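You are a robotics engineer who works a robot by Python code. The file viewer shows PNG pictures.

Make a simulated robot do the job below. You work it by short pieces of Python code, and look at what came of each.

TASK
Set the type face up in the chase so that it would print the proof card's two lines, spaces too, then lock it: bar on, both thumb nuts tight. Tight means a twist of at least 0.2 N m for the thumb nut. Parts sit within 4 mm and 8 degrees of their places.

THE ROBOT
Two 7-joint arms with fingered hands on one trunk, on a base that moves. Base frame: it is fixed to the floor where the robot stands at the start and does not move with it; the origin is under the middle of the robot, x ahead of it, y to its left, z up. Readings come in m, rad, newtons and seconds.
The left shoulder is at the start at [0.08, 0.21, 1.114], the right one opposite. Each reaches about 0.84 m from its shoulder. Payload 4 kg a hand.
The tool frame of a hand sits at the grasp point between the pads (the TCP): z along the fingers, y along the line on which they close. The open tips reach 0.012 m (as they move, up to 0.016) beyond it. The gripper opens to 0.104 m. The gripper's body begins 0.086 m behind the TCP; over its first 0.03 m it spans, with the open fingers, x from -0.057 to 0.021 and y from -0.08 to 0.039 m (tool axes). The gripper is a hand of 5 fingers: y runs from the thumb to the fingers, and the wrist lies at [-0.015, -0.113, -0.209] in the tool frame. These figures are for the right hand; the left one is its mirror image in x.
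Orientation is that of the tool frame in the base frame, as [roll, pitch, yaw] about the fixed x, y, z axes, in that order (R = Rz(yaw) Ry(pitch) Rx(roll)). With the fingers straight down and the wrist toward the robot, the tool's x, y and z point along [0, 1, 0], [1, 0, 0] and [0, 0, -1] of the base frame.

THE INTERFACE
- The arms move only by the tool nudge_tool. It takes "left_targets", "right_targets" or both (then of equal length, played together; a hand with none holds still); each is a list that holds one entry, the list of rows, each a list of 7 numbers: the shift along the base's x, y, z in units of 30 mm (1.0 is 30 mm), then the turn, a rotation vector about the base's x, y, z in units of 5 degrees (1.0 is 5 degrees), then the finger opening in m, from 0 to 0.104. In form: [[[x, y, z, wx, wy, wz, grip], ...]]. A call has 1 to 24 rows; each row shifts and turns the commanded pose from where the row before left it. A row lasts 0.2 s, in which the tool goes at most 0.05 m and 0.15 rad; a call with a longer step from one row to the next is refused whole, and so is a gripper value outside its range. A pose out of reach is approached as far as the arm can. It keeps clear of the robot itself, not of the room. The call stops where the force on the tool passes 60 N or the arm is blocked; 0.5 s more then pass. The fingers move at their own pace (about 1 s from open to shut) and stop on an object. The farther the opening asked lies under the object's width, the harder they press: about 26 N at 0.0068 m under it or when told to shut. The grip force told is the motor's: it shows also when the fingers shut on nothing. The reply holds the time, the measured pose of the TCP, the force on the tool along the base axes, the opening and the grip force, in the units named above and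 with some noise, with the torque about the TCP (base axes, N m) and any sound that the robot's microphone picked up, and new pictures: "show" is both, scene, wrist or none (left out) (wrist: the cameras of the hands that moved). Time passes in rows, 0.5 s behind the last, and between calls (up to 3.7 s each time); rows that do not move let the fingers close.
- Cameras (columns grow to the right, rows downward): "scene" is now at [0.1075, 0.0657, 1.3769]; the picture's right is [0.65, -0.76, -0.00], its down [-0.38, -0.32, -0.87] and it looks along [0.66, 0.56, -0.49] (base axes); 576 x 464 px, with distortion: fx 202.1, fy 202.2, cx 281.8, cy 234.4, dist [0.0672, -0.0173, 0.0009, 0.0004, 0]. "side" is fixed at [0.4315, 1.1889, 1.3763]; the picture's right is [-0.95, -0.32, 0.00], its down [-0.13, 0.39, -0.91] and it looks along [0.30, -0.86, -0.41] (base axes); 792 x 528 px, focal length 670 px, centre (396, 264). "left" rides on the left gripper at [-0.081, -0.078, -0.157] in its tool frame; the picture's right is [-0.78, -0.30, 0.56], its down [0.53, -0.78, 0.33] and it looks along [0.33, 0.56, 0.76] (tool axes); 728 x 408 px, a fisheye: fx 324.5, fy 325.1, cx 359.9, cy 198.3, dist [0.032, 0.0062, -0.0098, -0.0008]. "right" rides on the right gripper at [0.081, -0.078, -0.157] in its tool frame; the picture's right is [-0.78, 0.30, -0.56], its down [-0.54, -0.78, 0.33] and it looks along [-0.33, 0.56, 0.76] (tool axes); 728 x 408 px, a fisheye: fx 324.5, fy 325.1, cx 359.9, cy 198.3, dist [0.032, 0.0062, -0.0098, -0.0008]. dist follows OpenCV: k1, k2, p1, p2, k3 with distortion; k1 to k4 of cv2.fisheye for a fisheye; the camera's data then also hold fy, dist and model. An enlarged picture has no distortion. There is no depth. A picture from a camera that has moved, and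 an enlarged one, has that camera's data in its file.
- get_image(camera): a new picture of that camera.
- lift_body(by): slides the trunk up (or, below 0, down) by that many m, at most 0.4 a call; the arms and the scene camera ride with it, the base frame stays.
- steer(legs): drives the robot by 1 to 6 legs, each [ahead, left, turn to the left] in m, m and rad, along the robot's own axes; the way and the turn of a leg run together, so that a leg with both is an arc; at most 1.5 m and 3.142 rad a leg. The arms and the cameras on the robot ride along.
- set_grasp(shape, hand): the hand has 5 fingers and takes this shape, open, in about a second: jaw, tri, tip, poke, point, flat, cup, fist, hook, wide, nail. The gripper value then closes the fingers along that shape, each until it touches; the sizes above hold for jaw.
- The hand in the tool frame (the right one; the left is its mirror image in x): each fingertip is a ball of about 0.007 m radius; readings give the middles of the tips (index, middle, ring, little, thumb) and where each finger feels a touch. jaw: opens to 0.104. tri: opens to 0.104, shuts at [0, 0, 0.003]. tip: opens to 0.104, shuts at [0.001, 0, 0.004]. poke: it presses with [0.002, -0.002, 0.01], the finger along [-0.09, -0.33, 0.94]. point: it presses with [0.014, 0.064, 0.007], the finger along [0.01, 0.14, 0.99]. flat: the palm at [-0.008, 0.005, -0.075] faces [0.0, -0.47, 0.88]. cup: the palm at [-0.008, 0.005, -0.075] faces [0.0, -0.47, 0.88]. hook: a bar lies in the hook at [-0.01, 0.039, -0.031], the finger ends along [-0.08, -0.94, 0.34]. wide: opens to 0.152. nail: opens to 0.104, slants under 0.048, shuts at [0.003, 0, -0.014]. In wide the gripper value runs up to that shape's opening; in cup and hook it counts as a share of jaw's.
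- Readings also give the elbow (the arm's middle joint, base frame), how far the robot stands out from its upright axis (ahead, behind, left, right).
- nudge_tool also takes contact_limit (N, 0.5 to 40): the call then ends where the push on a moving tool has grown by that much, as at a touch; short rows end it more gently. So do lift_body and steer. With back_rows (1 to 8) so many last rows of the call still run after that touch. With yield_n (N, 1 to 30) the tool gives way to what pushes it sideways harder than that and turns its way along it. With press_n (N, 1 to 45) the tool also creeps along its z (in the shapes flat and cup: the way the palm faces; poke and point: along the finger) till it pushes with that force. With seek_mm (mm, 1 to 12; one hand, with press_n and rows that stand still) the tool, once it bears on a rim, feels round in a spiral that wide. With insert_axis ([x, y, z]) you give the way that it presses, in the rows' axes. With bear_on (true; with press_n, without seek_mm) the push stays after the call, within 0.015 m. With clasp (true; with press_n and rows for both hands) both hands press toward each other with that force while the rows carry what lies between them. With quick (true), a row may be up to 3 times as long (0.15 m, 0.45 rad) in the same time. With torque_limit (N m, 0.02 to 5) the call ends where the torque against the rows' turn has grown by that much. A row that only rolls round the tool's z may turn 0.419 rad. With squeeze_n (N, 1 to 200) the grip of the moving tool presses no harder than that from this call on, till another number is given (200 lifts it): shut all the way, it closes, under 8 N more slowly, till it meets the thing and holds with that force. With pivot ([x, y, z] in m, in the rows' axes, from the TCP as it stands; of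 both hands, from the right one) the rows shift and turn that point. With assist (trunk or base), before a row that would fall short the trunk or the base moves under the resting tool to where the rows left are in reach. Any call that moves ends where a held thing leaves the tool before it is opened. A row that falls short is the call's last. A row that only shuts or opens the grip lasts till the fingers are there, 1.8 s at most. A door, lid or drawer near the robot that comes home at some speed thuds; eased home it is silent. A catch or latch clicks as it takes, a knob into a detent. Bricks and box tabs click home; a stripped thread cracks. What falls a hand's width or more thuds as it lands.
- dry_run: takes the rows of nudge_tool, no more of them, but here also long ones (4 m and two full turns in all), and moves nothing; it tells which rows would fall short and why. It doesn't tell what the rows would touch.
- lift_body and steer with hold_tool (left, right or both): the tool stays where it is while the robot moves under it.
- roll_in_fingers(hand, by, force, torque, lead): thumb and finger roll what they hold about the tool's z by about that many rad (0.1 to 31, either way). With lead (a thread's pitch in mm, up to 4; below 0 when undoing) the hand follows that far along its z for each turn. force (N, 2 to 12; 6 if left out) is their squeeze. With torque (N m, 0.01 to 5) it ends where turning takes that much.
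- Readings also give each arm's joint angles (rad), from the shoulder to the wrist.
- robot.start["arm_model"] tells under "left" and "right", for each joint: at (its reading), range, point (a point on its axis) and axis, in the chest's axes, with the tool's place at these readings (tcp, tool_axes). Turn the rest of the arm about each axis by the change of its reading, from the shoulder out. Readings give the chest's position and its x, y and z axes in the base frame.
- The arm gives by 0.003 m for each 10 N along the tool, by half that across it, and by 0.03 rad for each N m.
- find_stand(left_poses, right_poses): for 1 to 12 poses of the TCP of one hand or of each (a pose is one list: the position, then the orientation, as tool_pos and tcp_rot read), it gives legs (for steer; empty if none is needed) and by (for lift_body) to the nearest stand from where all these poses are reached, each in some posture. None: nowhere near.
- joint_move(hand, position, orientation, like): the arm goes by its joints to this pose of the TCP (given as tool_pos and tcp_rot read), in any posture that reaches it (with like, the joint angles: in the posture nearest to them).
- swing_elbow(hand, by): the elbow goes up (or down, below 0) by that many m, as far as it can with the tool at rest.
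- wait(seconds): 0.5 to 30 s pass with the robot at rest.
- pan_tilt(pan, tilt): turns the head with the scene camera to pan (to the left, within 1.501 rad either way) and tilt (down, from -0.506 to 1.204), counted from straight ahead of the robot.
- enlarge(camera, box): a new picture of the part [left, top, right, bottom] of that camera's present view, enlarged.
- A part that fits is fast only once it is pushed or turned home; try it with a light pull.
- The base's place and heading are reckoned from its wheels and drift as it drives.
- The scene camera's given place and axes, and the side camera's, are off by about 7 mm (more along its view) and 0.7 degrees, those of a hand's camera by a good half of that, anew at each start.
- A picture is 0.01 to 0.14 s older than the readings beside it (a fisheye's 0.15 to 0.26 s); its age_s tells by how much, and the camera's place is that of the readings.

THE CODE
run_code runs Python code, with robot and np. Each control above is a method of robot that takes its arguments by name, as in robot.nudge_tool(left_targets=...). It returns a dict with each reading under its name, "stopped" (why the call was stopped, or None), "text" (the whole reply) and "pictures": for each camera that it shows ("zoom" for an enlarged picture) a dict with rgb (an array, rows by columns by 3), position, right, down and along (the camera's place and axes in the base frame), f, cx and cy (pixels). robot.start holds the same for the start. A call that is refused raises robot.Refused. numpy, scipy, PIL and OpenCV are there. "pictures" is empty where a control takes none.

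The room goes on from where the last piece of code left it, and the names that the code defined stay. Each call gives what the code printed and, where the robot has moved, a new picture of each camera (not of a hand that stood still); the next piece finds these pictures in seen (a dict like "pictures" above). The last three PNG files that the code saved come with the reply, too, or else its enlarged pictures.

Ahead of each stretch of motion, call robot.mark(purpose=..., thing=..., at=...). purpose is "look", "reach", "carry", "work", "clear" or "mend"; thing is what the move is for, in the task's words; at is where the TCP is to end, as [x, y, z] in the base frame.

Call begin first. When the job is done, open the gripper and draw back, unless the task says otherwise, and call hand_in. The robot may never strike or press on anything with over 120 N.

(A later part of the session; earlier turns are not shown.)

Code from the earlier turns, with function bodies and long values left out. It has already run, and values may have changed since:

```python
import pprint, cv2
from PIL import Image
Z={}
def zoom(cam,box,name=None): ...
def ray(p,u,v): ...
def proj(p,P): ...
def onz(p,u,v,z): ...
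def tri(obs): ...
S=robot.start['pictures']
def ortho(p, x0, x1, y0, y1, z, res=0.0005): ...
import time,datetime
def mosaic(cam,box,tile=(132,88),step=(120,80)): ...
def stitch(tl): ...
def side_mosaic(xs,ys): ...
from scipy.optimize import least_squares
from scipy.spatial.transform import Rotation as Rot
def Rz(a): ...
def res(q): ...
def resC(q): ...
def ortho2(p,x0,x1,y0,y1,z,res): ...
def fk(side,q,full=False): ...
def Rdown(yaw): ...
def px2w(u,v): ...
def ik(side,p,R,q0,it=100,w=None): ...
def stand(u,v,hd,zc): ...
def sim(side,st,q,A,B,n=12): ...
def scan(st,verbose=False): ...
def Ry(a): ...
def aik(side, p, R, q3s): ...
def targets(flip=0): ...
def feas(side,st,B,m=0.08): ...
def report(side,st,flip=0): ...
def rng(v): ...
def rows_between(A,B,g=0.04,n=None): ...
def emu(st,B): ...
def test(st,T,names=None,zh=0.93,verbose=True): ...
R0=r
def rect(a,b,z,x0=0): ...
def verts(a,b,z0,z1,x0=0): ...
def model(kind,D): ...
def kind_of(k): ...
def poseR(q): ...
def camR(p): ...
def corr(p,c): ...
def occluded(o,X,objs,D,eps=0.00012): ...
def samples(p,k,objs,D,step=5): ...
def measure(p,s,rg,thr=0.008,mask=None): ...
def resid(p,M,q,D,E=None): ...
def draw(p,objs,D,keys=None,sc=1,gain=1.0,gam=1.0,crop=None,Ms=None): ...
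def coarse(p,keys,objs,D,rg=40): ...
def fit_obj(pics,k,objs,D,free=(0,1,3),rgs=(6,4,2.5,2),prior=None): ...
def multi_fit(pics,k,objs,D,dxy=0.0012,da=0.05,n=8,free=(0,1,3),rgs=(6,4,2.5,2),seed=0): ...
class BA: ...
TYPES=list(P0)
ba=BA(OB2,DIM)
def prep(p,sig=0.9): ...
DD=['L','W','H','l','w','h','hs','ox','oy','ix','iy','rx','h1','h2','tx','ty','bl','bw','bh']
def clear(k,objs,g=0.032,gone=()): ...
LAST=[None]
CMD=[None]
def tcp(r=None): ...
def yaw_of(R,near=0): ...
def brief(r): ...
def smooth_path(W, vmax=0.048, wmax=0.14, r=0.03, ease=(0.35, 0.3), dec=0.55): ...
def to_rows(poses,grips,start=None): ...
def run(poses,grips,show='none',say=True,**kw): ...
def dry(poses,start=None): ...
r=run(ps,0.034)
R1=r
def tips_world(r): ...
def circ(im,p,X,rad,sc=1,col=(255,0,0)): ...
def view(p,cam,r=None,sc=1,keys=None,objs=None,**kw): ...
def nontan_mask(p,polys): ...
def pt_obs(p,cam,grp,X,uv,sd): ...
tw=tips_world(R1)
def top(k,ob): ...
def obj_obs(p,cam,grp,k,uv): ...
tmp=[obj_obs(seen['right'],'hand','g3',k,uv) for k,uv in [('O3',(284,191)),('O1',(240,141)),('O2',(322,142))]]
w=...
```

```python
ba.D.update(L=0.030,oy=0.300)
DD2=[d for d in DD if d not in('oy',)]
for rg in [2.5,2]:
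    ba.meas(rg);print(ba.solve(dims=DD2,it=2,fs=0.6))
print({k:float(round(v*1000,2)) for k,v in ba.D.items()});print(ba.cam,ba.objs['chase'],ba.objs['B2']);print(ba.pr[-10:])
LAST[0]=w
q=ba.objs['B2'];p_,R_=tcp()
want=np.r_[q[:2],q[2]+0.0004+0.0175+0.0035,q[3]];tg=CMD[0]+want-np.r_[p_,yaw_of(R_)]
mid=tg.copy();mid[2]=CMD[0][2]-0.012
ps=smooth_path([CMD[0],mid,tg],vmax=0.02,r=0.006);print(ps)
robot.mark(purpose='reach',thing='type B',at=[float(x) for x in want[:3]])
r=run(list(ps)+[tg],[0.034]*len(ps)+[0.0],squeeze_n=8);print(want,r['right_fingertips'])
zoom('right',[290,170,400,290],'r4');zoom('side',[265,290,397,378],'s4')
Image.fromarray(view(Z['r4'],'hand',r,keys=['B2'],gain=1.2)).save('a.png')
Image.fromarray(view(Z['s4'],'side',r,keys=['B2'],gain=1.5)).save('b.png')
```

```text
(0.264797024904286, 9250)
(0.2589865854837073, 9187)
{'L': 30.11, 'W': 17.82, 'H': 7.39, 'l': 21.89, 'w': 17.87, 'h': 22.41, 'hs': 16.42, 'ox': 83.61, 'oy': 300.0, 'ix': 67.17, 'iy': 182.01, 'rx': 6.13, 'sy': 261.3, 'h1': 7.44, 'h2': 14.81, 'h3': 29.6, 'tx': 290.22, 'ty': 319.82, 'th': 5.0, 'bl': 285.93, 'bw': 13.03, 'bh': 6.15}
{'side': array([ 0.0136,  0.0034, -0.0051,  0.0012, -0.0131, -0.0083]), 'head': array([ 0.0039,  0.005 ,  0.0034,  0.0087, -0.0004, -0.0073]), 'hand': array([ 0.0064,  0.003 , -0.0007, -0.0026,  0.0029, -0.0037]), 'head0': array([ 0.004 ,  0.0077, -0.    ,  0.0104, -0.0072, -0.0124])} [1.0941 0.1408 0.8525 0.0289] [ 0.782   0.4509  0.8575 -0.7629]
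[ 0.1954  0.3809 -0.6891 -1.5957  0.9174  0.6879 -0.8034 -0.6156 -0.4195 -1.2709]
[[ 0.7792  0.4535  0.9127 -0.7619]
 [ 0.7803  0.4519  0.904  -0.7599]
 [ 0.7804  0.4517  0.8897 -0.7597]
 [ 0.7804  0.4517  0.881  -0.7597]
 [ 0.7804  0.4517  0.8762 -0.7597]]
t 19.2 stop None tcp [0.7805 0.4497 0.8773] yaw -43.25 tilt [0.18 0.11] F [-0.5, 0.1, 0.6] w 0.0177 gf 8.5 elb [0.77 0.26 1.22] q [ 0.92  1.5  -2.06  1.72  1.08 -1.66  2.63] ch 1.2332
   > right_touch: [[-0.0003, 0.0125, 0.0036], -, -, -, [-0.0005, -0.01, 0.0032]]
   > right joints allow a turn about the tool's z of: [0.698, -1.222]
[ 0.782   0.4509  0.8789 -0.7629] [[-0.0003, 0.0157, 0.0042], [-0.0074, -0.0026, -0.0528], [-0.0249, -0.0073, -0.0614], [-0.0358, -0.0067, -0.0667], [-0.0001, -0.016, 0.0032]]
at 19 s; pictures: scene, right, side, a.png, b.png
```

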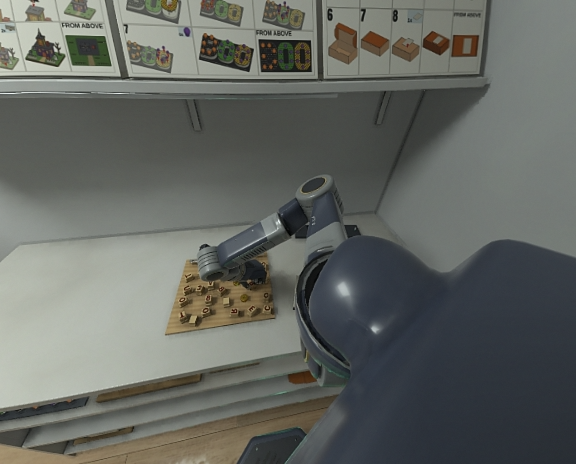

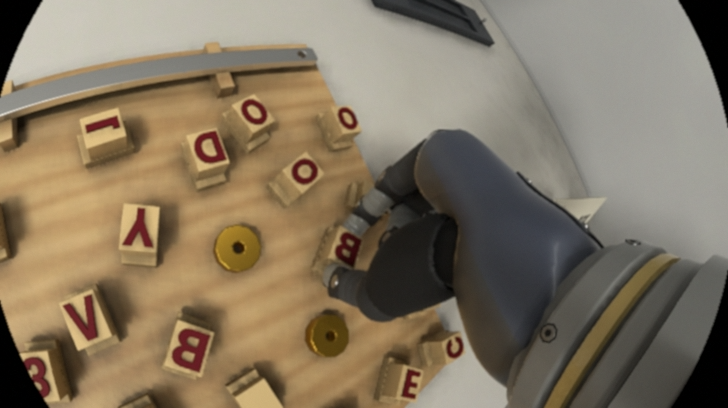

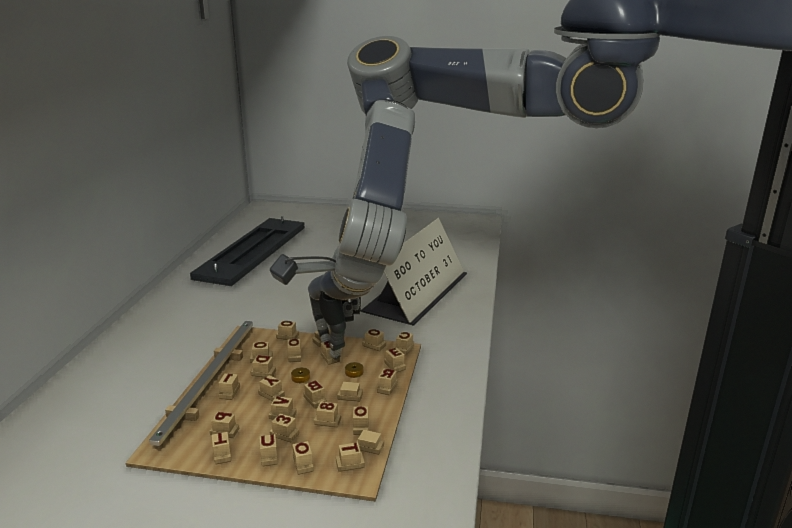

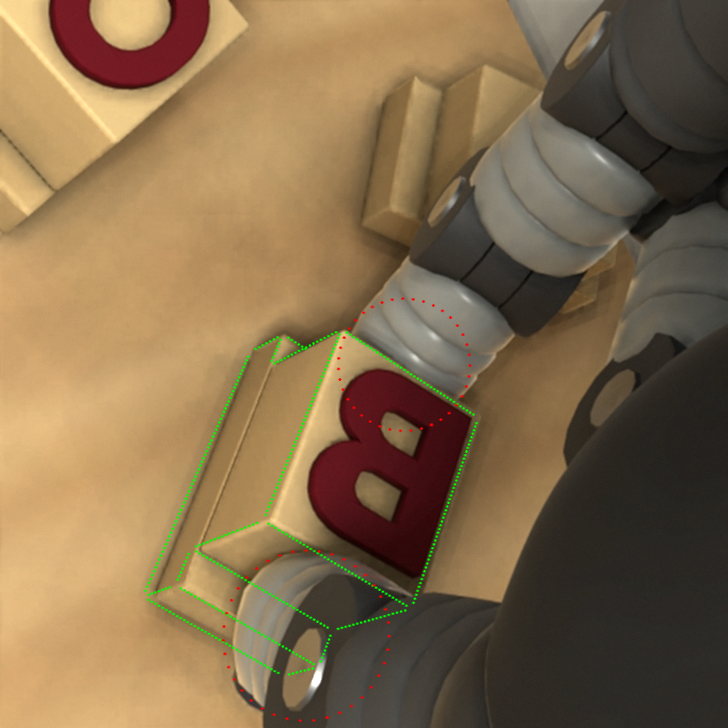

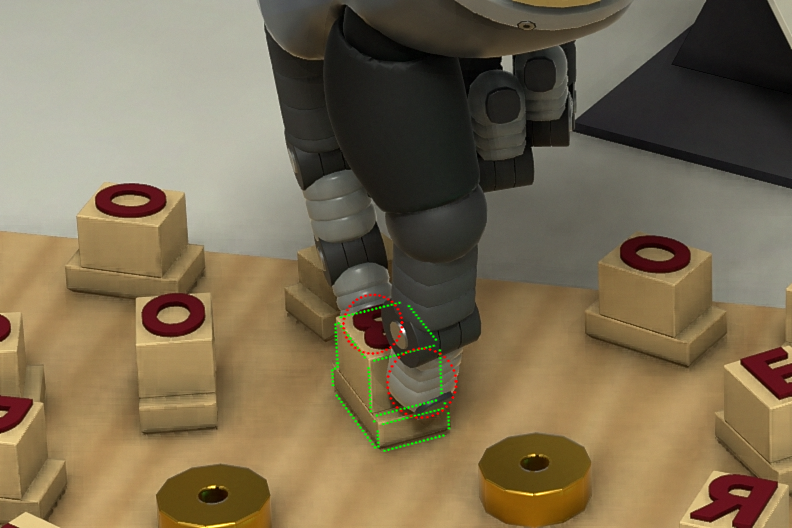

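```python
CAMLOG=[]
def campose(p): 
    pc=corr(p,ba.cam['hand']);return np.array(pc['position']),camR(pc)
_c,_R=campose(Z['r3_tip']);p_,R_=tcp(R1)
HT=((p_-_c)@_R,_R.T@R_)      # tool in the corrected camera frame
def tool_from_cam(pc):
    R=camR(pc);return np.array(pc['position'])+R@HT[0],R@HT[1]
def toolc(p=None):
    p=p or robot.get_image(camera='right')['pictures']['right'];return tool_from_cam(corr(p,ba.cam['hand']))
def status():
    pt,Rt=toolc();p_,R_=tcp();c=CMD[0]
    print('   true-cmd',np.round((pt-c[:3])*1000,2),'yaw %.2f'%np.degrees(yaw_of(Rt,c[3])-c[3]),' true-read',np.round((pt-p_)*1000,2));CAMLOG.append((c.copy(),pt,Rt,p_))
    return pt,Rt
print(toolc(Z['r3_tip'])[0]-[0.7781,0.4549,0.918]);pt,Rt=status()
def slot(row,i,dy=0):
    D=ba.D;c=ba.objs['chase'];l=np.array([row*(D['ix']+D['rx'])/4,-D['iy']/2+0.0179*(i+0.5)+dy,D['h1']])
    return np.r_[c[:3]+Rz(c[3])@l,c[3]]
s0=slot(1,0,0.004);print(s0)
off=CMD[0]-np.r_[pt,yaw_of(Rt)]
hov=s0+[0,0,0.0074+0.007+0.021,0]+off
W=[CMD[0],CMD[0]+[0,0,0.06,0],np.r_[0.93,0.31,0.975,-0.35],hov+[0,0,0.045,0],hov]
ps=smooth_path(W,r=[0.035,0.1,0.035]);print(len(ps),dry(ps))
robot.mark(purpose='carry',thing='type B into the chase',at=[float(x) for x in s0[:3]+[0,0,0.021]])
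r=run(ps,0.0);pt,Rt=status();print(r['right_fingertips'])
zoom('right',[290,190,400,300],'r5');zoom('side',[200,190,332,278],'s5');zoom('right',[120,100,420,380],'r5w')
Image.fromarray(view(Z['r5'],'hand',r,keys=['chase'],gain=1.3,gam=0.7)).save('a.png')
Image.fromarray(view(Z['s5'],'side',r,keys=['chase'],gain=1.3,gam=0.7)).save('b.png')
```

```text
[ 0.0016 -0.0007  0.0026]
   true-cmd [ 0.78 -1.89  2.83] yaw 0.10  true-read [0.73 0.1  1.75]
[1.1147 0.0633 0.86   0.0289]
15 every row is in reach
t 23.4 stop None tcp [1.1148 0.0631 0.8947] yaw 1.27 tilt [-0.23  0.09] F [-0.1, -0.1, -0.4] w 0.0177 gf 7.9 elb [0.71 0.1  1.17] q [ 1.49  1.35 -1.62  0.28  1.8  -0.73 -0.4 ] ch 1.2388
   > right_touch: [[0.0001, 0.0119, 0.0042], -, -, -, [-0.0001, -0.0092, 0.0036]]
   > right joints allow a turn about the tool's z of: [1.047, 0.0]
   true-cmd [ 2.01 -1.63  3.28] yaw -0.39  true-read [1.11 0.46 1.11]
[[-0.0003, 0.0157, 0.0042], [-0.0085, -0.002, -0.0589], [-0.0249, -0.0049, -0.0654], [-0.0368, -0.0054, -0.07], [0.0002, -0.0147, 0.003]]
at 23 s; pictures: scene, right, side, a.png, b.png
```

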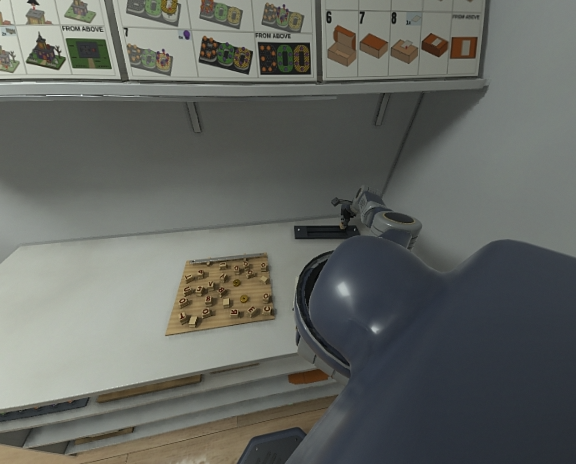

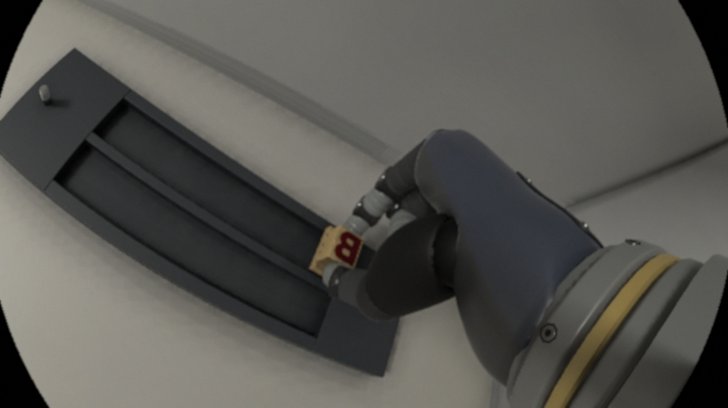

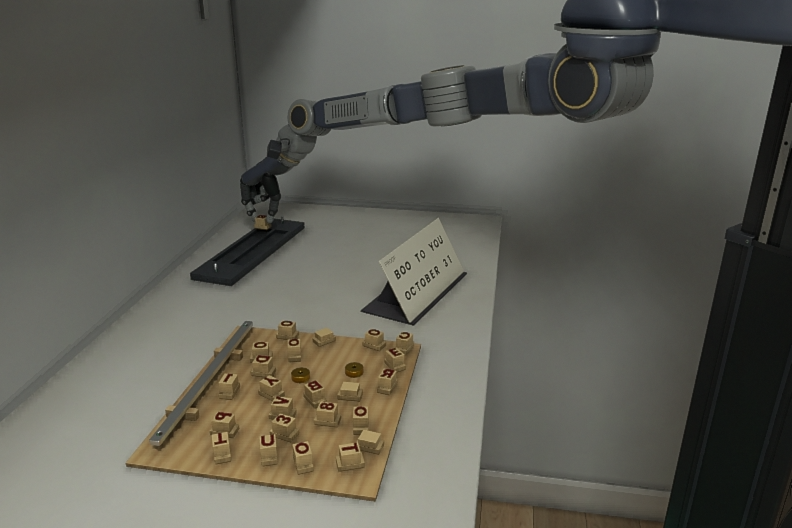

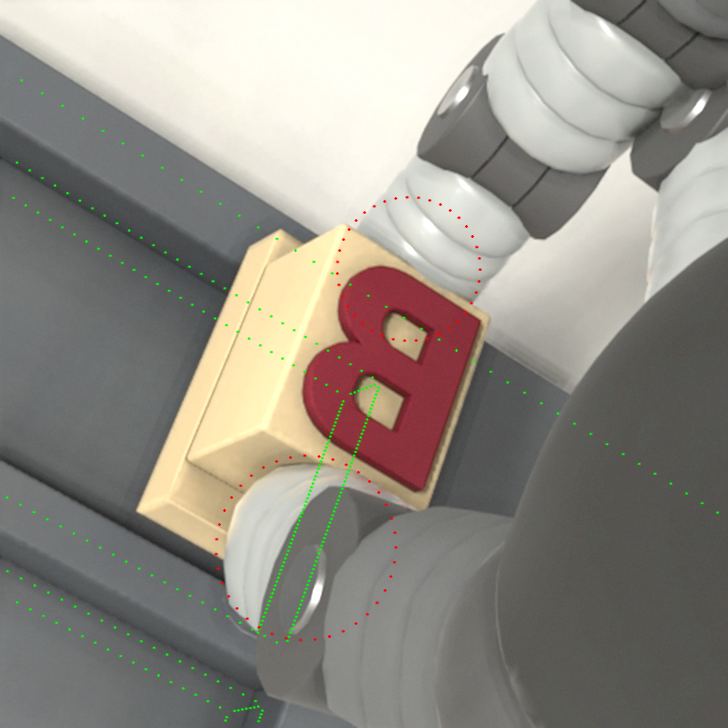

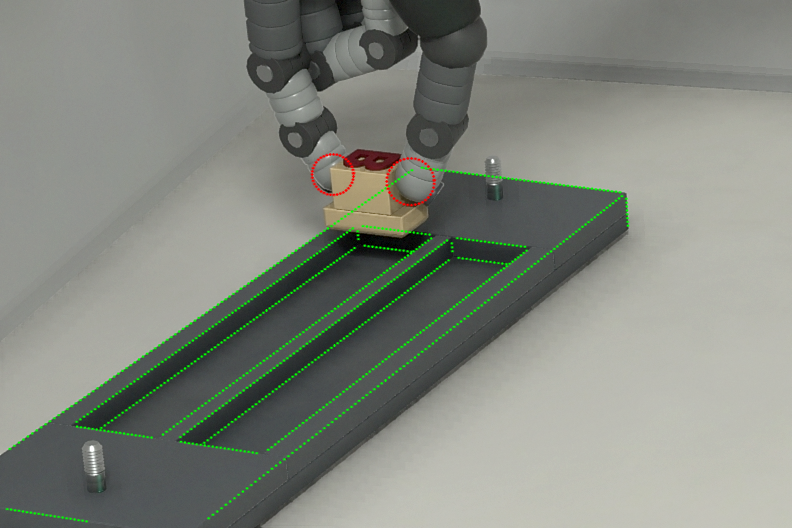

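```python
lib4=r'''
HANDPOLY=[(341,224),(360,196),(383,163),(420,138),(440,126),(472,128),(522,168),(602,241),(728,245),(728,408),(503,408),(498,387),(468,357),(453,303),(420,318),(375,324),(343,305),(324,294),(321,272),(331,261),(349,263),(365,266),(371,250),(361,239)]
RAWH={k:v for k,v in S['right'].items() if k!='rgb'}
_m=np.zeros((408,728),np.uint8);cv2.fillPoly(_m,[np.array(HANDPOLY)],1);HANDMASK=_m
def handmask(p,M=None):
    h,w=p['rgb'].shape[:2];u,v=np.meshgrid(np.arange(0,w,2),np.arange(0,h,2))
    d=np.stack([(u-p['cx'])/p['f'],(v-p['cy'])/p['f'],np.ones(u.shape)],-1).reshape(-1,3)
    I=dict(RAWH,position=np.zeros(3),right=np.eye(3)[0],down=np.eye(3)[1],along=np.eye(3)[2])
    uv=proj(I,d).astype(np.float32).reshape(*u.shape,2)
    p['mask']=cv2.resize(cv2.remap(HANDMASK if M is None else M,uv[...,0],uv[...,1],cv2.INTER_NEAREST),(w,h),interpolation=cv2.INTER_NEAREST)>0
    return p
def capsmask(p,pc,pt,Rt):
    # rough finger capsules, for the fixed cameras
    m=np.zeros(p['rgb'].shape[:2],np.uint8)
    ch=[([(0,0.0165,0.004),(0.003,0.028,-0.011),(0.005,0.038,-0.033),(0.005,0.02,-0.08)],[0.0075,0.0095,0.011,0.012]),([(0,-0.0165,0.003),(0,-0.022,-0.015),(0,-0.028,-0.045),(0,-0.04,-0.09)],[0.0088,0.011,0.013,0.017]),([(-0.015,0.03,-0.03),(-0.015,0.005,-0.04),(-0.04,0.0,-0.05),(-0.04,0.03,-0.04)],[0.012]*4)]
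    for pts,rs in ch:
        for i in range(len(pts)-1):
            for t in np.linspace(0,1,12):
                X=pt+Rt@(np.array(pts[i])*(1-t)+np.array(pts[i+1])*t);uv=proj(pc,X)[0];rad=(rs[i]*(1-t)+rs[i+1]*t)*p['f']/np.linalg.norm(X-pc['position'])
                cv2.circle(m,(int(uv[0]),int(uv[1])),int(rad+1),1,-1)
    p['mask']=m>0;return p
def fit_cam(pics,keys,objs,D,c0,sd,rgs=(6,4,2.5,2),present=None):
    c=np.array(c0,float);c00=c.copy();ob=objs if present is None else {k:objs[k] for k in present}
    for rg in rgs:
        Ms=[]
        for p in pics:
            pc=corr(prep(p),c)
            for k in keys:
                s=samples(pc,k,ob,D)
                if s:
                    M=measure(pc,s,rg)
                    if len(M['ei'])>2: Ms.append((p,M))
        def f(x): return np.concatenate([resid(corr(p,x),M,objs[M['k']],D) for p,M in Ms]+[np.tile((x-c00)/np.array(sd)*0.3,25)])
        c=least_squares(f,c,loss='cauchy',f_scale=max(0.5,rg/4),x_scale=[0.001]*3+[0.005]*3).x
    r=f(c)[:-150];return c,dict(n=len(r),inl=round(float((np.abs(r)<1).mean()),2),med=round(float(np.median(np.abs(r))),2))
'''
open('lib4.py','w').write(lib4);exec(lib4)
R5=r
zoom('scene',[282,190,378,267],'h5');zoom('right',[0,40,200,240],'r5l');zoom('right',[230,210,410,390],'r5r')
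for k in ['r5','r5w','r5l','r5r']: handmask(prep(Z[k]))
for k,c in [('s5','side'),('h5','head')]: capsmask(prep(Z[k]),corr(Z[k],ba.cam[c]),pt,Rt)
Z['h5']['mask'][275:]=True;Z['h5']['mask'][:,440:]=True
c,info=fit_cam([Z['r5w'],Z['r5l']],['chase'],ba.objs,ba.D,ba.cam['hand'],[0.002]*3+[0.004]*3,rgs=(12,8,5,3,2),present=['chase']);print(c-ba.cam['hand'],info)
Image.fromarray(np.hstack([draw(corr(Z[k],c),ba.objs,ba.D,keys=['chase'],gain=1.3,gam=0.7) for k in ['r5l','r5r']])).save('a.png')
Image.fromarray(view(Z['h5'],'head',r,keys=['chase'],sc=2,gain=1.3,gam=0.7)[100:650]).save('b.png')
```

```text
[-0.0002  0.0007 -0.0014 -0.004  -0.0098 -0.0033] {'n': 1389, 'inl': 0.95, 'med': 0.26}
at 23 s; pictures: a.png, b.png
```

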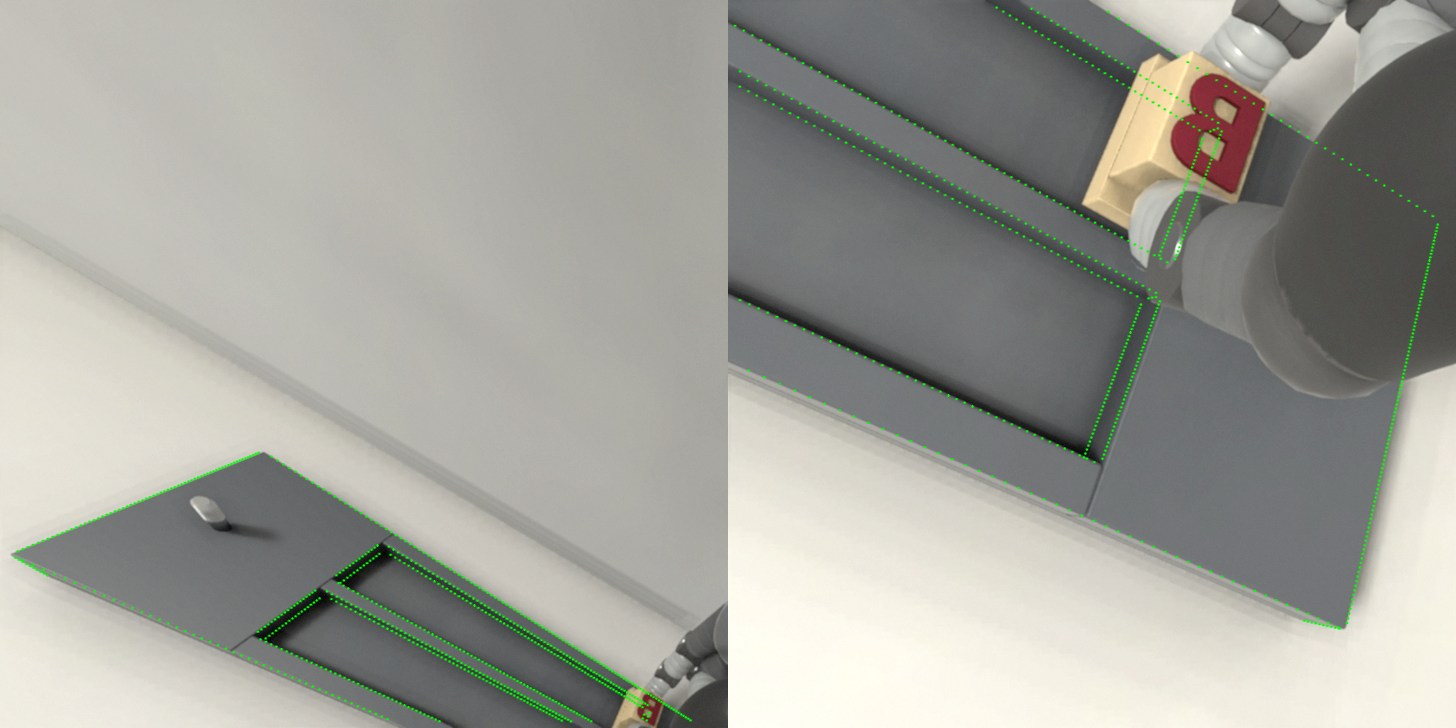

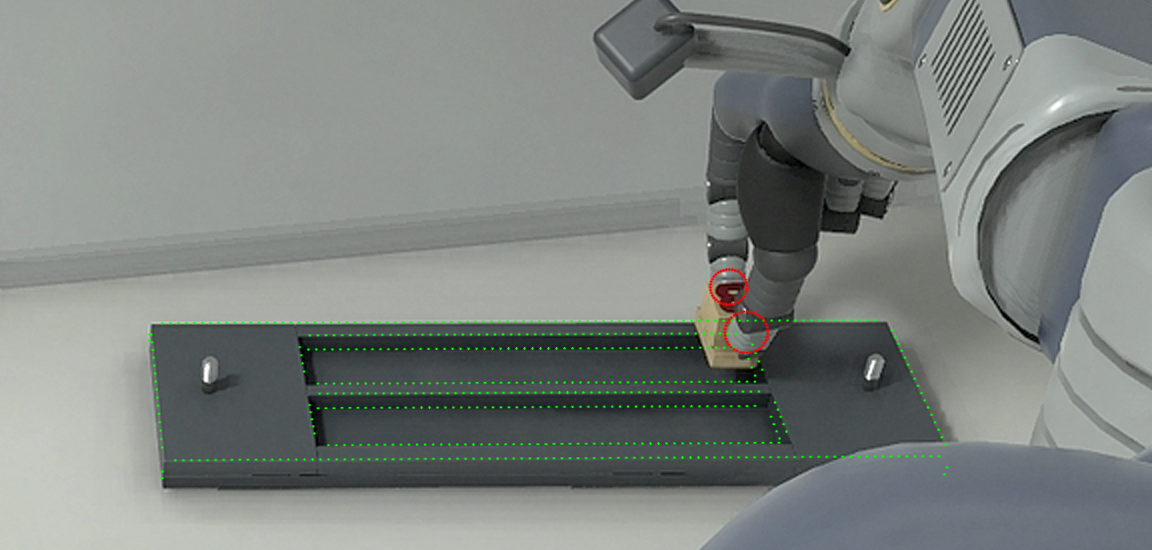

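```python
for k in ['r5w','r5l','r5r']: ba.add(Z[k],'hand',['chase'],grp='g5',present=['chase'])
ba.loc['g5']=c-ba.cam['hand']
ba.add(Z['h5'],'head',['chase'],grp='h5',present=['chase'])
c2,info=fit_cam([Z['h5']],['chase'],ba.objs,ba.D,ba.cam['head'],[0.002]*3+[0.004]*3,rgs=(4,3,2),present=['chase']);ba.loc['h5']=c2-ba.cam['head'];print(ba.loc['h5'],info)
for rg in [3,2.5,2]:
    ba.meas(rg);print(ba.solve(dims=DD2,it=3,fs=0.6))
ba.stats();print({k:float(round(v*1000,2)) for k,v in ba.D.items()});print(ba.cam,ba.loc,ba.objs['chase'],ba.objs['B2']);print(ba.pr[-10:])
```

```text
[ 0.0001 -0.      0.0004  0.0005 -0.0001 -0.0009] {'n': 348, 'inl': 0.95, 'med': 0.1}
(0.24955025902884678, 11031)
(0.2480558747380322, 10973)
(0.24270197385372685, 10874)
0 side None 3153 3300 med 0.28 inl 0.87
1 side None 578 578 med 0.26 inl 0.93
2 head0 None 481 545 med 0.26 inl 0.92
3 head h2 442 577 med 0.35 inl 0.84
4 head h2 317 330 med 0.26 inl 0.98
5 hand g2 1002 1233 med 0.32 inl 0.85
6 hand g3 343 395 med 0.31 inl 0.85
7 hand g3 1214 1301 med 0.21 inl 0.90
8 hand g3 543 547 med 0.22 inl 0.96
9 head h3 482 609 med 0.24 inl 0.89
10 head h3 625 690 med 0.21 inl 0.90
11 hand g5 699 802 med 0.14 inl 0.98
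12 hand g5 381 413 med 0.21 inl 0.94
13 hand g5 365 518 med 0.20 inl 0.97
14 head h5 249 330 med 0.12 inl 0.96
{'L': 30.17, 'W': 17.84, 'H': 7.41, 'l': 21.93, 'w': 17.9, 'h': 22.46, 'hs': 16.45, 'ox': 83.9, 'oy': 300.0, 'ix': 67.34, 'iy': 182.86, 'rx': 5.92, 'sy': 261.3, 'h1': 7.14, 'h2': 14.53, 'h3': 29.6, 'tx': 290.73, 'ty': 320.34, 'th': 5.0, 'bl': 286.4, 'bw': 13.05, 'bh': 6.16}
{'side': array([ 0.0151,  0.003 , -0.0064,  0.001 , -0.0148, -0.0089]), 'head': array([ 0.0045,  0.0047,  0.0024,  0.0092, -0.0013, -0.0085]), 'hand': array([ 0.006 ,  0.0029, -0.0014, -0.0021,  0.0011, -0.0056]), 'head0': array([ 0.0051,  0.0075, -0.0015,  0.0102, -0.0086, -0.0133])} {'g3': array([ 0.0002, -0.0001,  0.0001,  0.0007,  0.0005,  0.001 ]), 'h3': array([ 0.    ,  0.    ,  0.0001, -0.0003, -0.    ,  0.0007]), 'g2': array([ 0.0003,  0.    ,  0.0001, -0.0001,  0.002 , -0.0005]), 'h2': array([ 0.    ,  0.0001, -0.0001,  0.0003, -0.0001, -0.0009]), 'g5': array([-0.0004,  0.0002, -0.0002, -0.0009, -0.0024, -0.0014]), 'h5': array([ 0.    , -0.    ,  0.    ,  0.0004,  0.0001, -0.0002])} [1.0958 0.1404 0.8524 0.03  ] [ 0.7823  0.451   0.8574 -0.7608]
[ 0.4767  0.8319 -0.5273 -1.3827  1.4015  0.6898 -0.5787 -0.6266 -0.3476 -1.1283]
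at 23 s; pictures: none, as the robot has not moved
```

```python
lib5=r'''
PLACED={}
def boxat(cam,X,w,h,W,H):
    u,v=proj(corr(BASEC[cam],ba.cam[cam]),X)[0];x=int(np.clip(u-w/2,0,W-w));y=int(np.clip(v-h/2,0,H-h));return [x,y,x+w,y+h]
BASEC={'side':S['side'],'head':seen['scene']}
def inchase(q):
    c=ba.objs['chase'];R=Rz(c[3]);l=(q[:3]-c[:3])@R;l[2]-=ba.D['h1']
    return l,R.T@poseR(q)
def fmt(q):
    l,R=inchase(q);e=Rot.from_matrix(R).as_rotvec()
    return 'x %.2f y %.2f z %.2f  rot %s'%(*(l*1000),np.round(np.degrees(e),2))
def q6(P,R):
    e=Rot.from_matrix(R).as_euler('xyz');return np.r_[P,e[2],e[0],e[1]]
def look(k,inhand=None,held=True,save=True,guess=None):
    raw=robot.get_image(camera='right')['pictures']['right'];pt,Rt=toolc(raw)
    D=ba.D;ob=dict(PLACED);ob['chase']=ba.objs['chase'];ob.pop(k,None)
    q=guess if guess is not None else q6(pt+Rt@inhand[0],Rt@inhand[1])
    cl=handmask(prep(zoom('right',[290,190,400,300])))
    wl=handmask(prep(zoom('right',[130,100,380,330])));wr=handmask(prep(zoom('right',[230,190,480,405])))
    sd=prep(zoom('side',boxat('side',q[:3]+[0,0,0.008],132,88,792,528)));capsmask(sd,corr(sd,ba.cam['side']),pt,Rt)
    hd=prep(zoom('scene',[282,190,378,267]));capsmask(hd,corr(hd,ba.cam['head']),pt,Rt);hd['mask'][272:]=True
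    o2=dict(ob);o2[k]=q
    c,i1=fit_cam([wl,wr,cl],['chase'],o2,D,ba.cam['hand']+LOC[0],[0.0007]*3+[0.002]*3,rgs=(8,4,2.5))
    ch,i2=fit_cam([hd],['chase'],o2,D,ba.cam['head'],[0.0005]*3+[0.002]*3,rgs=(3,2))
    cs,i3=fit_cam([sd],['chase'],o2,D,ba.cam['side'],[0.0002]*3+[0.0005]*3,rgs=(3,2))
    pcs=[corr(cl,c),corr(sd,cs),corr(hd,ch)]
    pt,Rt=tool_from_cam(corr(raw,c))
    if guess is None: q=q6(pt+Rt@inhand[0],Rt@inhand[1])
    best=None;rs=np.random.RandomState(1)
    for t in range(7):
        qq=q.copy()
        if t: qq[:2]+=rs.randn(2)*0.0007;qq[3]+=rs.randn()*0.025;qq[4]+=rs.randn()*0.03
        o2[k]=qq;qq,_=fit_obj(pcs[:1],k,o2,D,free=(0,1,3),rgs=(16,9))
        o2[k]=qq;qq,info=fit_obj(pcs,k,o2,D,free=range(6),rgs=(7,4,2.5,2),prior=[0.002]*3+[0.1,0.1,0.03])
        if best is None or info['inl']>best[1]['inl']: best=(qq,info)
    q,info=best;o2[k]=q;per=[]
    for p in pcs:
        s=samples(p,k,o2,D)
        if s: M=measure(p,s,3);rr=resid(p,M,q,D);per.append((len(rr),int((np.abs(rr)<1).sum())))
    print(k,fmt(q),'| per cam',per,'sd',np.round(info['sd'][:3]*1000,2),np.round(np.degrees(info['sd'][3:]),2),'cam',i1['inl'],i2['inl'],i3['inl'])
    LOC[0]=c-ba.cam['hand']
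    if save:
        a=draw(pcs[0],o2,D,keys=[k,'chase'],gain=1.25,gam=0.75)[130:690,60:560]
        u,v=proj(pcs[1],q[:3]+[0,0,0.01])[0];u=np.clip(u,110,680);v=np.clip(v,94,434)
        b=draw(pcs[1],o2,D,keys=[k,'chase'],gain=1.3,gam=0.75,sc=3,crop=[u-110,v-93.4,u+110,v+93.4])
        Image.fromarray(np.hstack([a,cv2.resize(b,(660,560))])).save('look.png')
    R=poseR(q)
    return dict(q=q,pt=pt,Rt=Rt,inhand=((q[:3]-pt)@Rt,Rt.T@R),pcs=pcs,info=info,per=per,raw=raw)
LOC=[np.zeros(6)]
'''
open('lib5.py','w').write(lib5);exec(lib5)
ba.D.update(H=7.3e-3,h=22.3e-3,hs=16.3e-3)
NOM=(np.array([0,0,0.0215]),Rdown(0).T)
LOC[0]=ba.loc['g5'].copy()
t0=time.time();L=look('B2',NOM);print(time.time()-t0,L['inhand'][0],fmt(slot(1,0)))
```

```text
B2 x 16.59 y -75.09 z 15.74  rot [-1.6   0.45 -0.27] | per cam [(227, 174), (50, 42), (13, 5)] sd [0.15 0.09 0.25] [0.15 0.09 0.21] cam 0.96 0.96 0.95
9.380186557769775 [ 0.001  -0.      0.0204] x 18.32 y -82.48 z 0.00  rot [0. 0. 0.]
at 23 s; pictures: look.png
```

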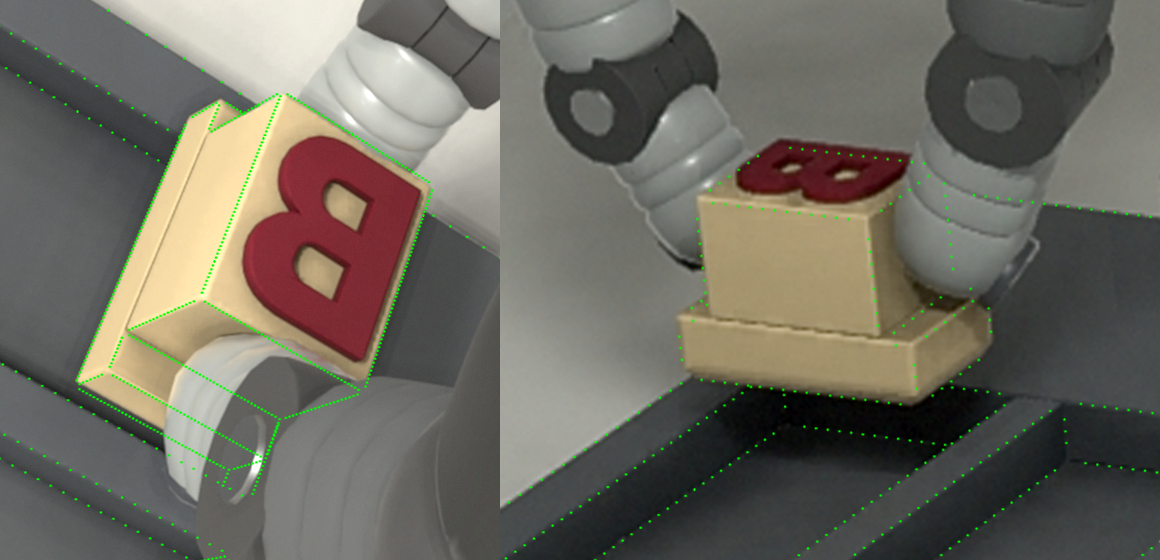

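```python
def delta_to(q,lt,yaw=0.0):
    # shift of the TCP that takes the held piece to lt (chase frame)
    c=ba.objs['chase'];l,R=inchase(q);dyaw=yaw-Rot.from_matrix(R).as_rotvec()[2]
    return np.r_[Rz(c[3])@(np.array(lt)-l),dyaw]
XR=(ba.D['ix']+ba.D['rx'])/4;Y0=-ba.D['iy']/2+0.00892
d=delta_to(L['q'],[XR,Y0+0.002,0.0092]);print(d)
ps=[CMD[0]+d*[0.6,0.6,0.4,0.6],CMD[0]+d]
r=run(ps,0.0);status();L=look('B2',L['inhand'])
```

```text
[ 0.0019 -0.0054 -0.0065  0.0047]
t 24.1 stop None tcp [1.1153 0.0594 0.8878] yaw 1.79 tilt [-0.06  0.03] F [0.2, -0.7, 0.2] w 0.0177 gf 8.2 elb [0.72 0.11 1.16] q [ 1.45  1.33 -1.58  0.18  1.83 -0.74 -0.5 ] ch 1.2388
   > right_touch: [[0.0006, 0.0121, 0.0046], -, -, -, [-0.0006, -0.0098, 0.003]]
   > right joints allow a turn about the tool's z of: [0.0, 0.0]
   true-cmd [0.26 0.88 4.28] yaw 0.05  true-read [0.74 1.3  2.47]
B2 x 19.37 y -79.44 z 8.34  rot [ 0.29 -0.05  0.51] | per cam [(238, 197), (44, 19), (13, 5)] sd [0.1  0.09 0.23] [0.15 0.11 0.17] cam 0.95 0.96 0.96
at 24 s; pictures: scene, right, side, look.png
```

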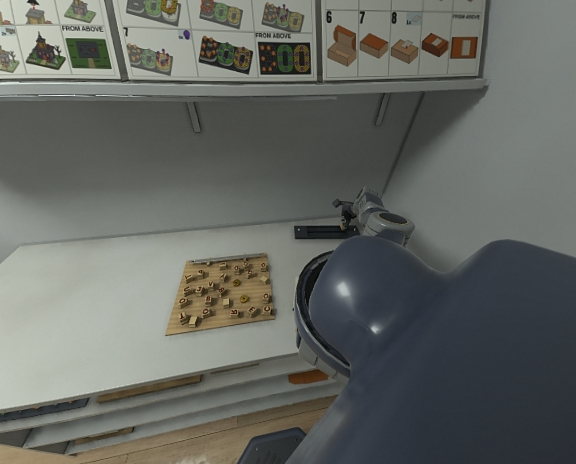

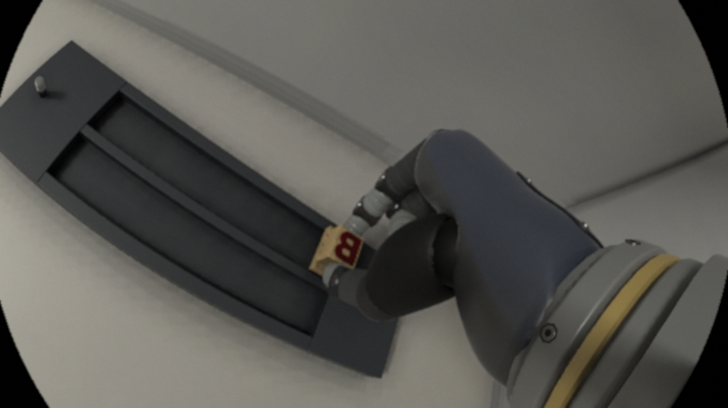

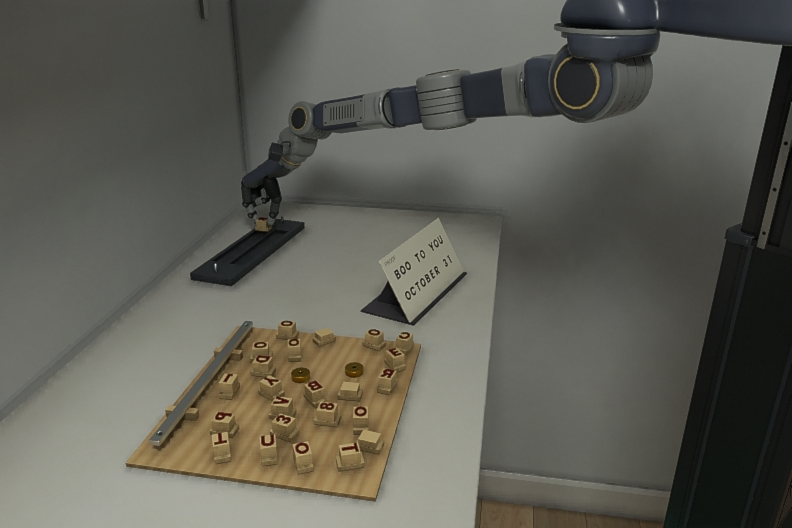

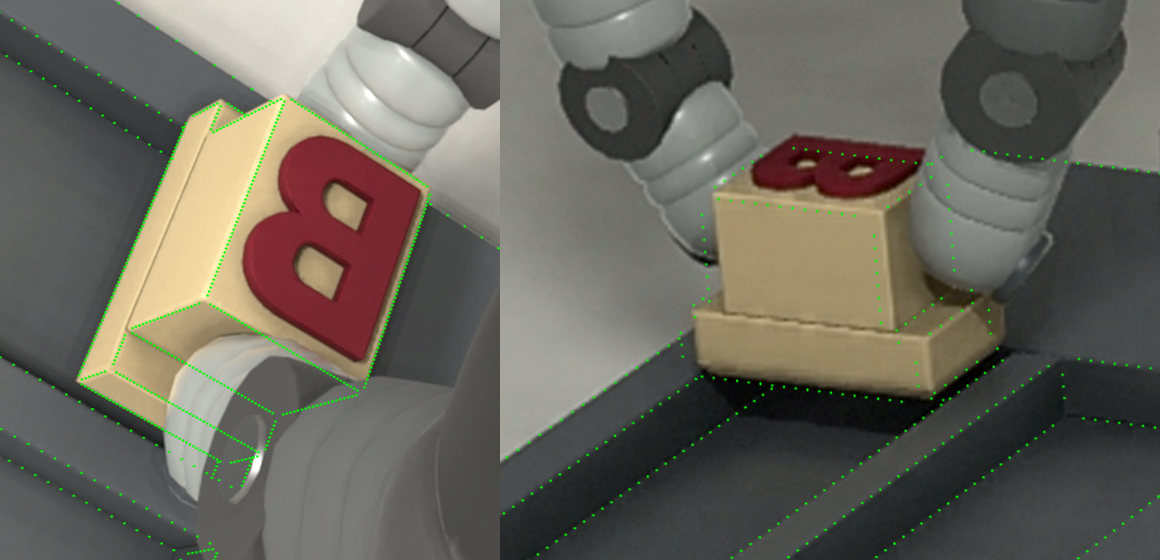

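```python
robot.mark(purpose='carry',thing='type B into the chase',at=[float(x) for x in slot(1,0)[:3]+[0,0,0.021]])
r=robot.lift_body(by=-0.044,hold_tool='right',contact_limit=4);LAST[0]=r;brief(r);status()
lib6=r'''
def fit_piece(pcs,k,objs,D,q,free=range(6),rgs=(5,3,2),prior=None,q0=None,wt=(0.6,1.6,1.3),steps=(5,2.5,2.5)):
    objs=dict(objs);q=np.array(q,float);q0=q.copy() if q0 is None else q0;free=list(free);E=model(kind_of(k),D)[0]
    for rg in rgs:
        objs[k]=q;Ms=[]
        for p,w,st_,m in zip(pcs,wt,steps,(1.8,1,0.7)):
            s=samples(p,k,objs,D,step=st_)
            if s:
                M=measure(p,s,max(1.5,round(rg*m*2)/2))
                if len(M['ei']): Ms.append((p,M,w))
        x=q[free].copy();Wt=np.concatenate([np.full(len(M['ei']),w) for p,M,w in Ms])
        def f(x):
            qq=q.copy();qq[free]=x;return np.concatenate([resid(p,M,qq,D,E) for p,M,w in Ms])*Wt
        r0=f(x);J=np.stack([(f(x+1e-6*e)-r0)/1e-6 for e in np.eye(len(x))],1);P=np.diag(1/np.array(prior)[free]**2);dx=np.zeros(len(x))
        for it in range(12):
            w=1/(1+((r0+J@dx)/max(0.6,rg/2.5))**2)/2.0;H=(J*w[:,None]).T@J+P
            dx=-np.linalg.solve(H,(J*w[:,None]).T@r0+P@(x-q0[free]))
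        q=q.copy();q[free]=x+dx
    per=[];sc=0
    for p,M,w in Ms:
        rr=resid(p,M,q,D,E);per.append((len(rr),int((np.abs(rr)<1).sum())));sc+=(np.exp(-0.5*(rr*w/0.8)**2)*np.minimum(M['g']/0.04,1)).sum()*w
    return q,dict(score=sc,per=per,sd=np.sqrt(np.diag(np.linalg.inv(H))))
def look(k,inhand=None,save=True,guess=None,n=12):
    raw=robot.get_image(camera='right')['pictures']['right'];pt,Rt=toolc(raw)
    D=ba.D;ob=dict(PLACED);ob['chase']=ba.objs['chase'];ob.pop(k,None)
    q=guess if guess is not None else q6(pt+Rt@inhand[0],Rt@inhand[1])
    cl=handmask(prep(zoom('right',[290,190,400,300])))
    wl=handmask(prep(zoom('right',[130,100,380,330])));wr=handmask(prep(zoom('right',[230,190,480,405])))
    sd=prep(zoom('side',boxat('side',q[:3]+[0,0,0.008],132,88,792,528)));capsmask(sd,corr(sd,ba.cam['side']),pt,Rt)
    hd=prep(zoom('scene',[282,190,378,267]));capsmask(hd,corr(hd,ba.cam['head']),pt,Rt);hd['mask'][:,400:]=True
    o2=dict(ob);o2[k]=q
    c,i1=fit_cam([wl,wr,cl],['chase'],o2,D,ba.cam['hand']+LOC[0],[0.0007]*3+[0.002]*3,rgs=(8,4,2.5))
    ch,i2=fit_cam([hd],['chase'],o2,D,ba.cam['head'],[0.0005]*3+[0.002]*3,rgs=(3,2))
    cs,i3=fit_cam([sd],['chase'],o2,D,ba.cam['side'],[0.0002]*3+[0.0005]*3,rgs=(3,2))
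    pcs=[corr(cl,c),corr(sd,cs),corr(hd,ch)]
    pt,Rt=tool_from_cam(corr(raw,c))
    if guess is None: q=q6(pt+Rt@inhand[0],Rt@inhand[1])
    res_=[];rs=np.random.RandomState(1);pri=[0.003]*3+[0.1,0.12,0.04];ry=q[:3]-pcs[0]['position'];ry/=np.linalg.norm(ry)
    for t in range(n):
        qq=q.copy()
        if t: qq[:2]+=rs.randn(2)*0.0006;qq[3]+=rs.randn()*0.025;qq[4]+=rs.randn()*0.04;qq[:3]+=ry*rs.randn()*0.0015
        if t>1: qq,_=fit_piece(pcs[:1],k,o2,D,qq,free=(0,1,3),rgs=(9,5),prior=pri)
        res_.append(fit_piece(pcs,k,o2,D,qq,rgs=(6,4,3,2) if t else (3,2),prior=pri,q0=q))
    res_.sort(key=lambda a:-a[1]['score'])
    q,info=fit_piece(pcs,k,o2,D,res_[0][0],rgs=(3,2,1.5),prior=pri,q0=q);o2[k]=q
    agree=sum(np.linalg.norm(a[0][:3]-q[:3])<0.0003 for a in res_)
    print(k,fmt(q),'| per cam',info['per'],'agree',agree,'sd',np.round(info['sd'][:3]*1000,2),'cam',i1['inl'],i2['inl'],i3['inl'])
    LOC[0]=c-ba.cam['hand']
    if save:
        a=draw(pcs[0],o2,D,keys=[k,'chase'],gain=1.25,gam=0.75)[130:690,60:560]
        u,v=proj(pcs[1],q[:3]+[0,0,0.01])[0];u=np.clip(u,110,680);v=np.clip(v,94,434)
        b=draw(pcs[1],o2,D,keys=[k,'chase'],gain=1.3,gam=0.75,sc=3,crop=[u-110,v-93.4,u+110,v+93.4])
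        Image.fromarray(cv2.resize(np.hstack([a,cv2.resize(b,(660,560))]),None,fx=0.8,fy=0.8,interpolation=cv2.INTER_AREA)).save('look.png')
    R=poseR(q)
    return dict(q=q,pt=pt,Rt=Rt,inhand=((q[:3]-pt)@Rt,Rt.T@R),pcs=pcs,info=info,raw=raw,agree=agree)
'''
open('lib6.py','w').write(lib6);exec(lib6)
t0=time.time();L=look('B2',NOM);print(time.time()-t0,L['inhand'][0])
```

```text
t 27.4 stop None tcp [1.1149 0.0594 0.8881] yaw 1.79 tilt [-0.12  0.03] F [-0.1, 0.3, -0.3] w 0.0177 gf 7.9 elb [0.71 0.09 1.15] q [ 1.52  1.41 -1.61  0.32  1.78 -0.79 -0.37] ch 1.1958
   > right_touch: [[-0.0004, 0.0119, 0.0041], -, -, -, [-0.0002, -0.0102, 0.0031]]
   true-cmd [0.   1.03 3.78] yaw 0.03  true-read [0.89 1.46 1.67]
B2 x 18.40 y -79.75 z 10.08  rot [-1.71  0.64  0.16] | per cam [(231, 191), (97, 69), (20, 8)] agree 7 sd [0.09 0.04 0.07] cam 0.95 0.95 0.96
13.464056730270386 [0.0008 0.0002 0.0209]
at 27 s; pictures: scene, left, side, look.png
```

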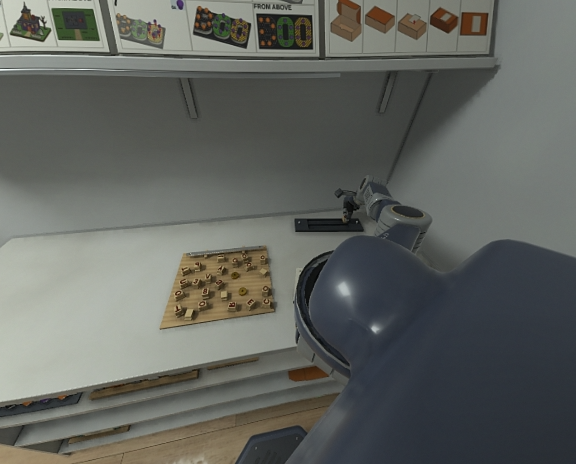

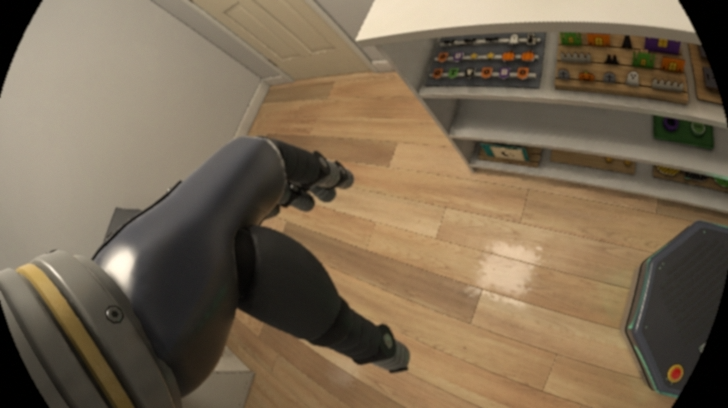

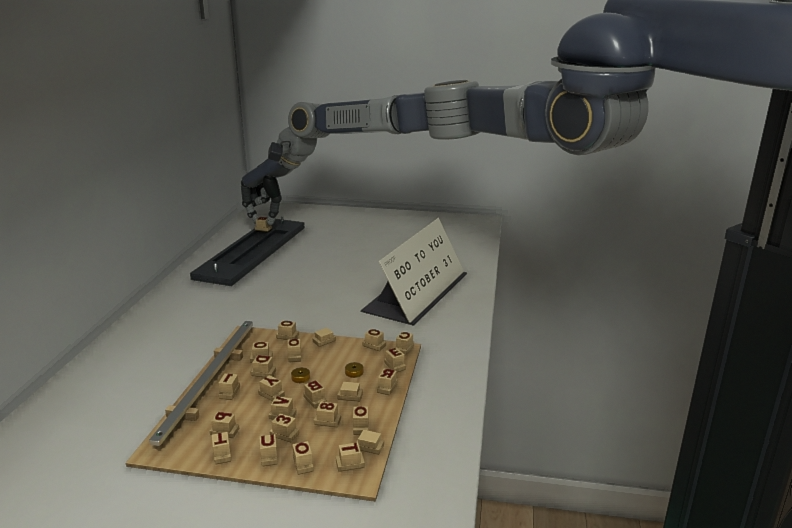

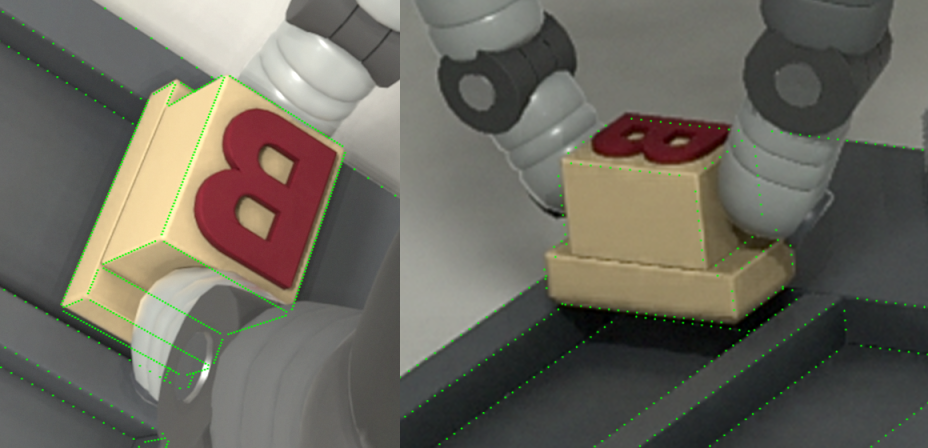

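```python
d=delta_to(L['q'],[XR,Y0+0.0025,0.0008])
c0=CMD[0].copy()
ps=[c0+d*np.array([min(1,3*t),min(1,3*t),t,min(1,3*t)]) for t in np.linspace(0,1,6)[1:]]
sl=np.r_[Rz(ba.objs['chase'][3])@[0,-0.0025,-0.0004],0]
ps+=[c0+d+sl*0.5,c0+d+sl]
r=run(ps,0.0,contact_limit=3);status();L=look('B2',L['inhand'])
```

```text
t 29.0 stop None tcp [1.1164 0.0581 0.8794] yaw 1.79 tilt [-0.11 -0.09] F [0.0, 1.3, 1.1] w 0.0177 gf 8.1 elb [0.71 0.1  1.14] q [ 1.51  1.39 -1.6   0.29  1.78 -0.78 -0.4 ] ch 1.1958
   > right_touch: [[0.0002, 0.0116, 0.0037], -, -, -, [-0.0001, -0.0104, 0.003]]
   > right joints allow a turn about the tool's z of: [1.047, 0.0]
   true-cmd [0.02 2.68 5.42] yaw 0.26  true-read [-0.59  1.65  2.34]
B2 x 18.09 y -79.86 z 1.57  rot [-1.   -0.5   0.45] | per cam [(196, 148), (75, 68), (18, 7)] agree 9 sd [0.09 0.05 0.08] cam 0.97 0.98 0.95
at 29 s; pictures: scene, right, side, look.png
```

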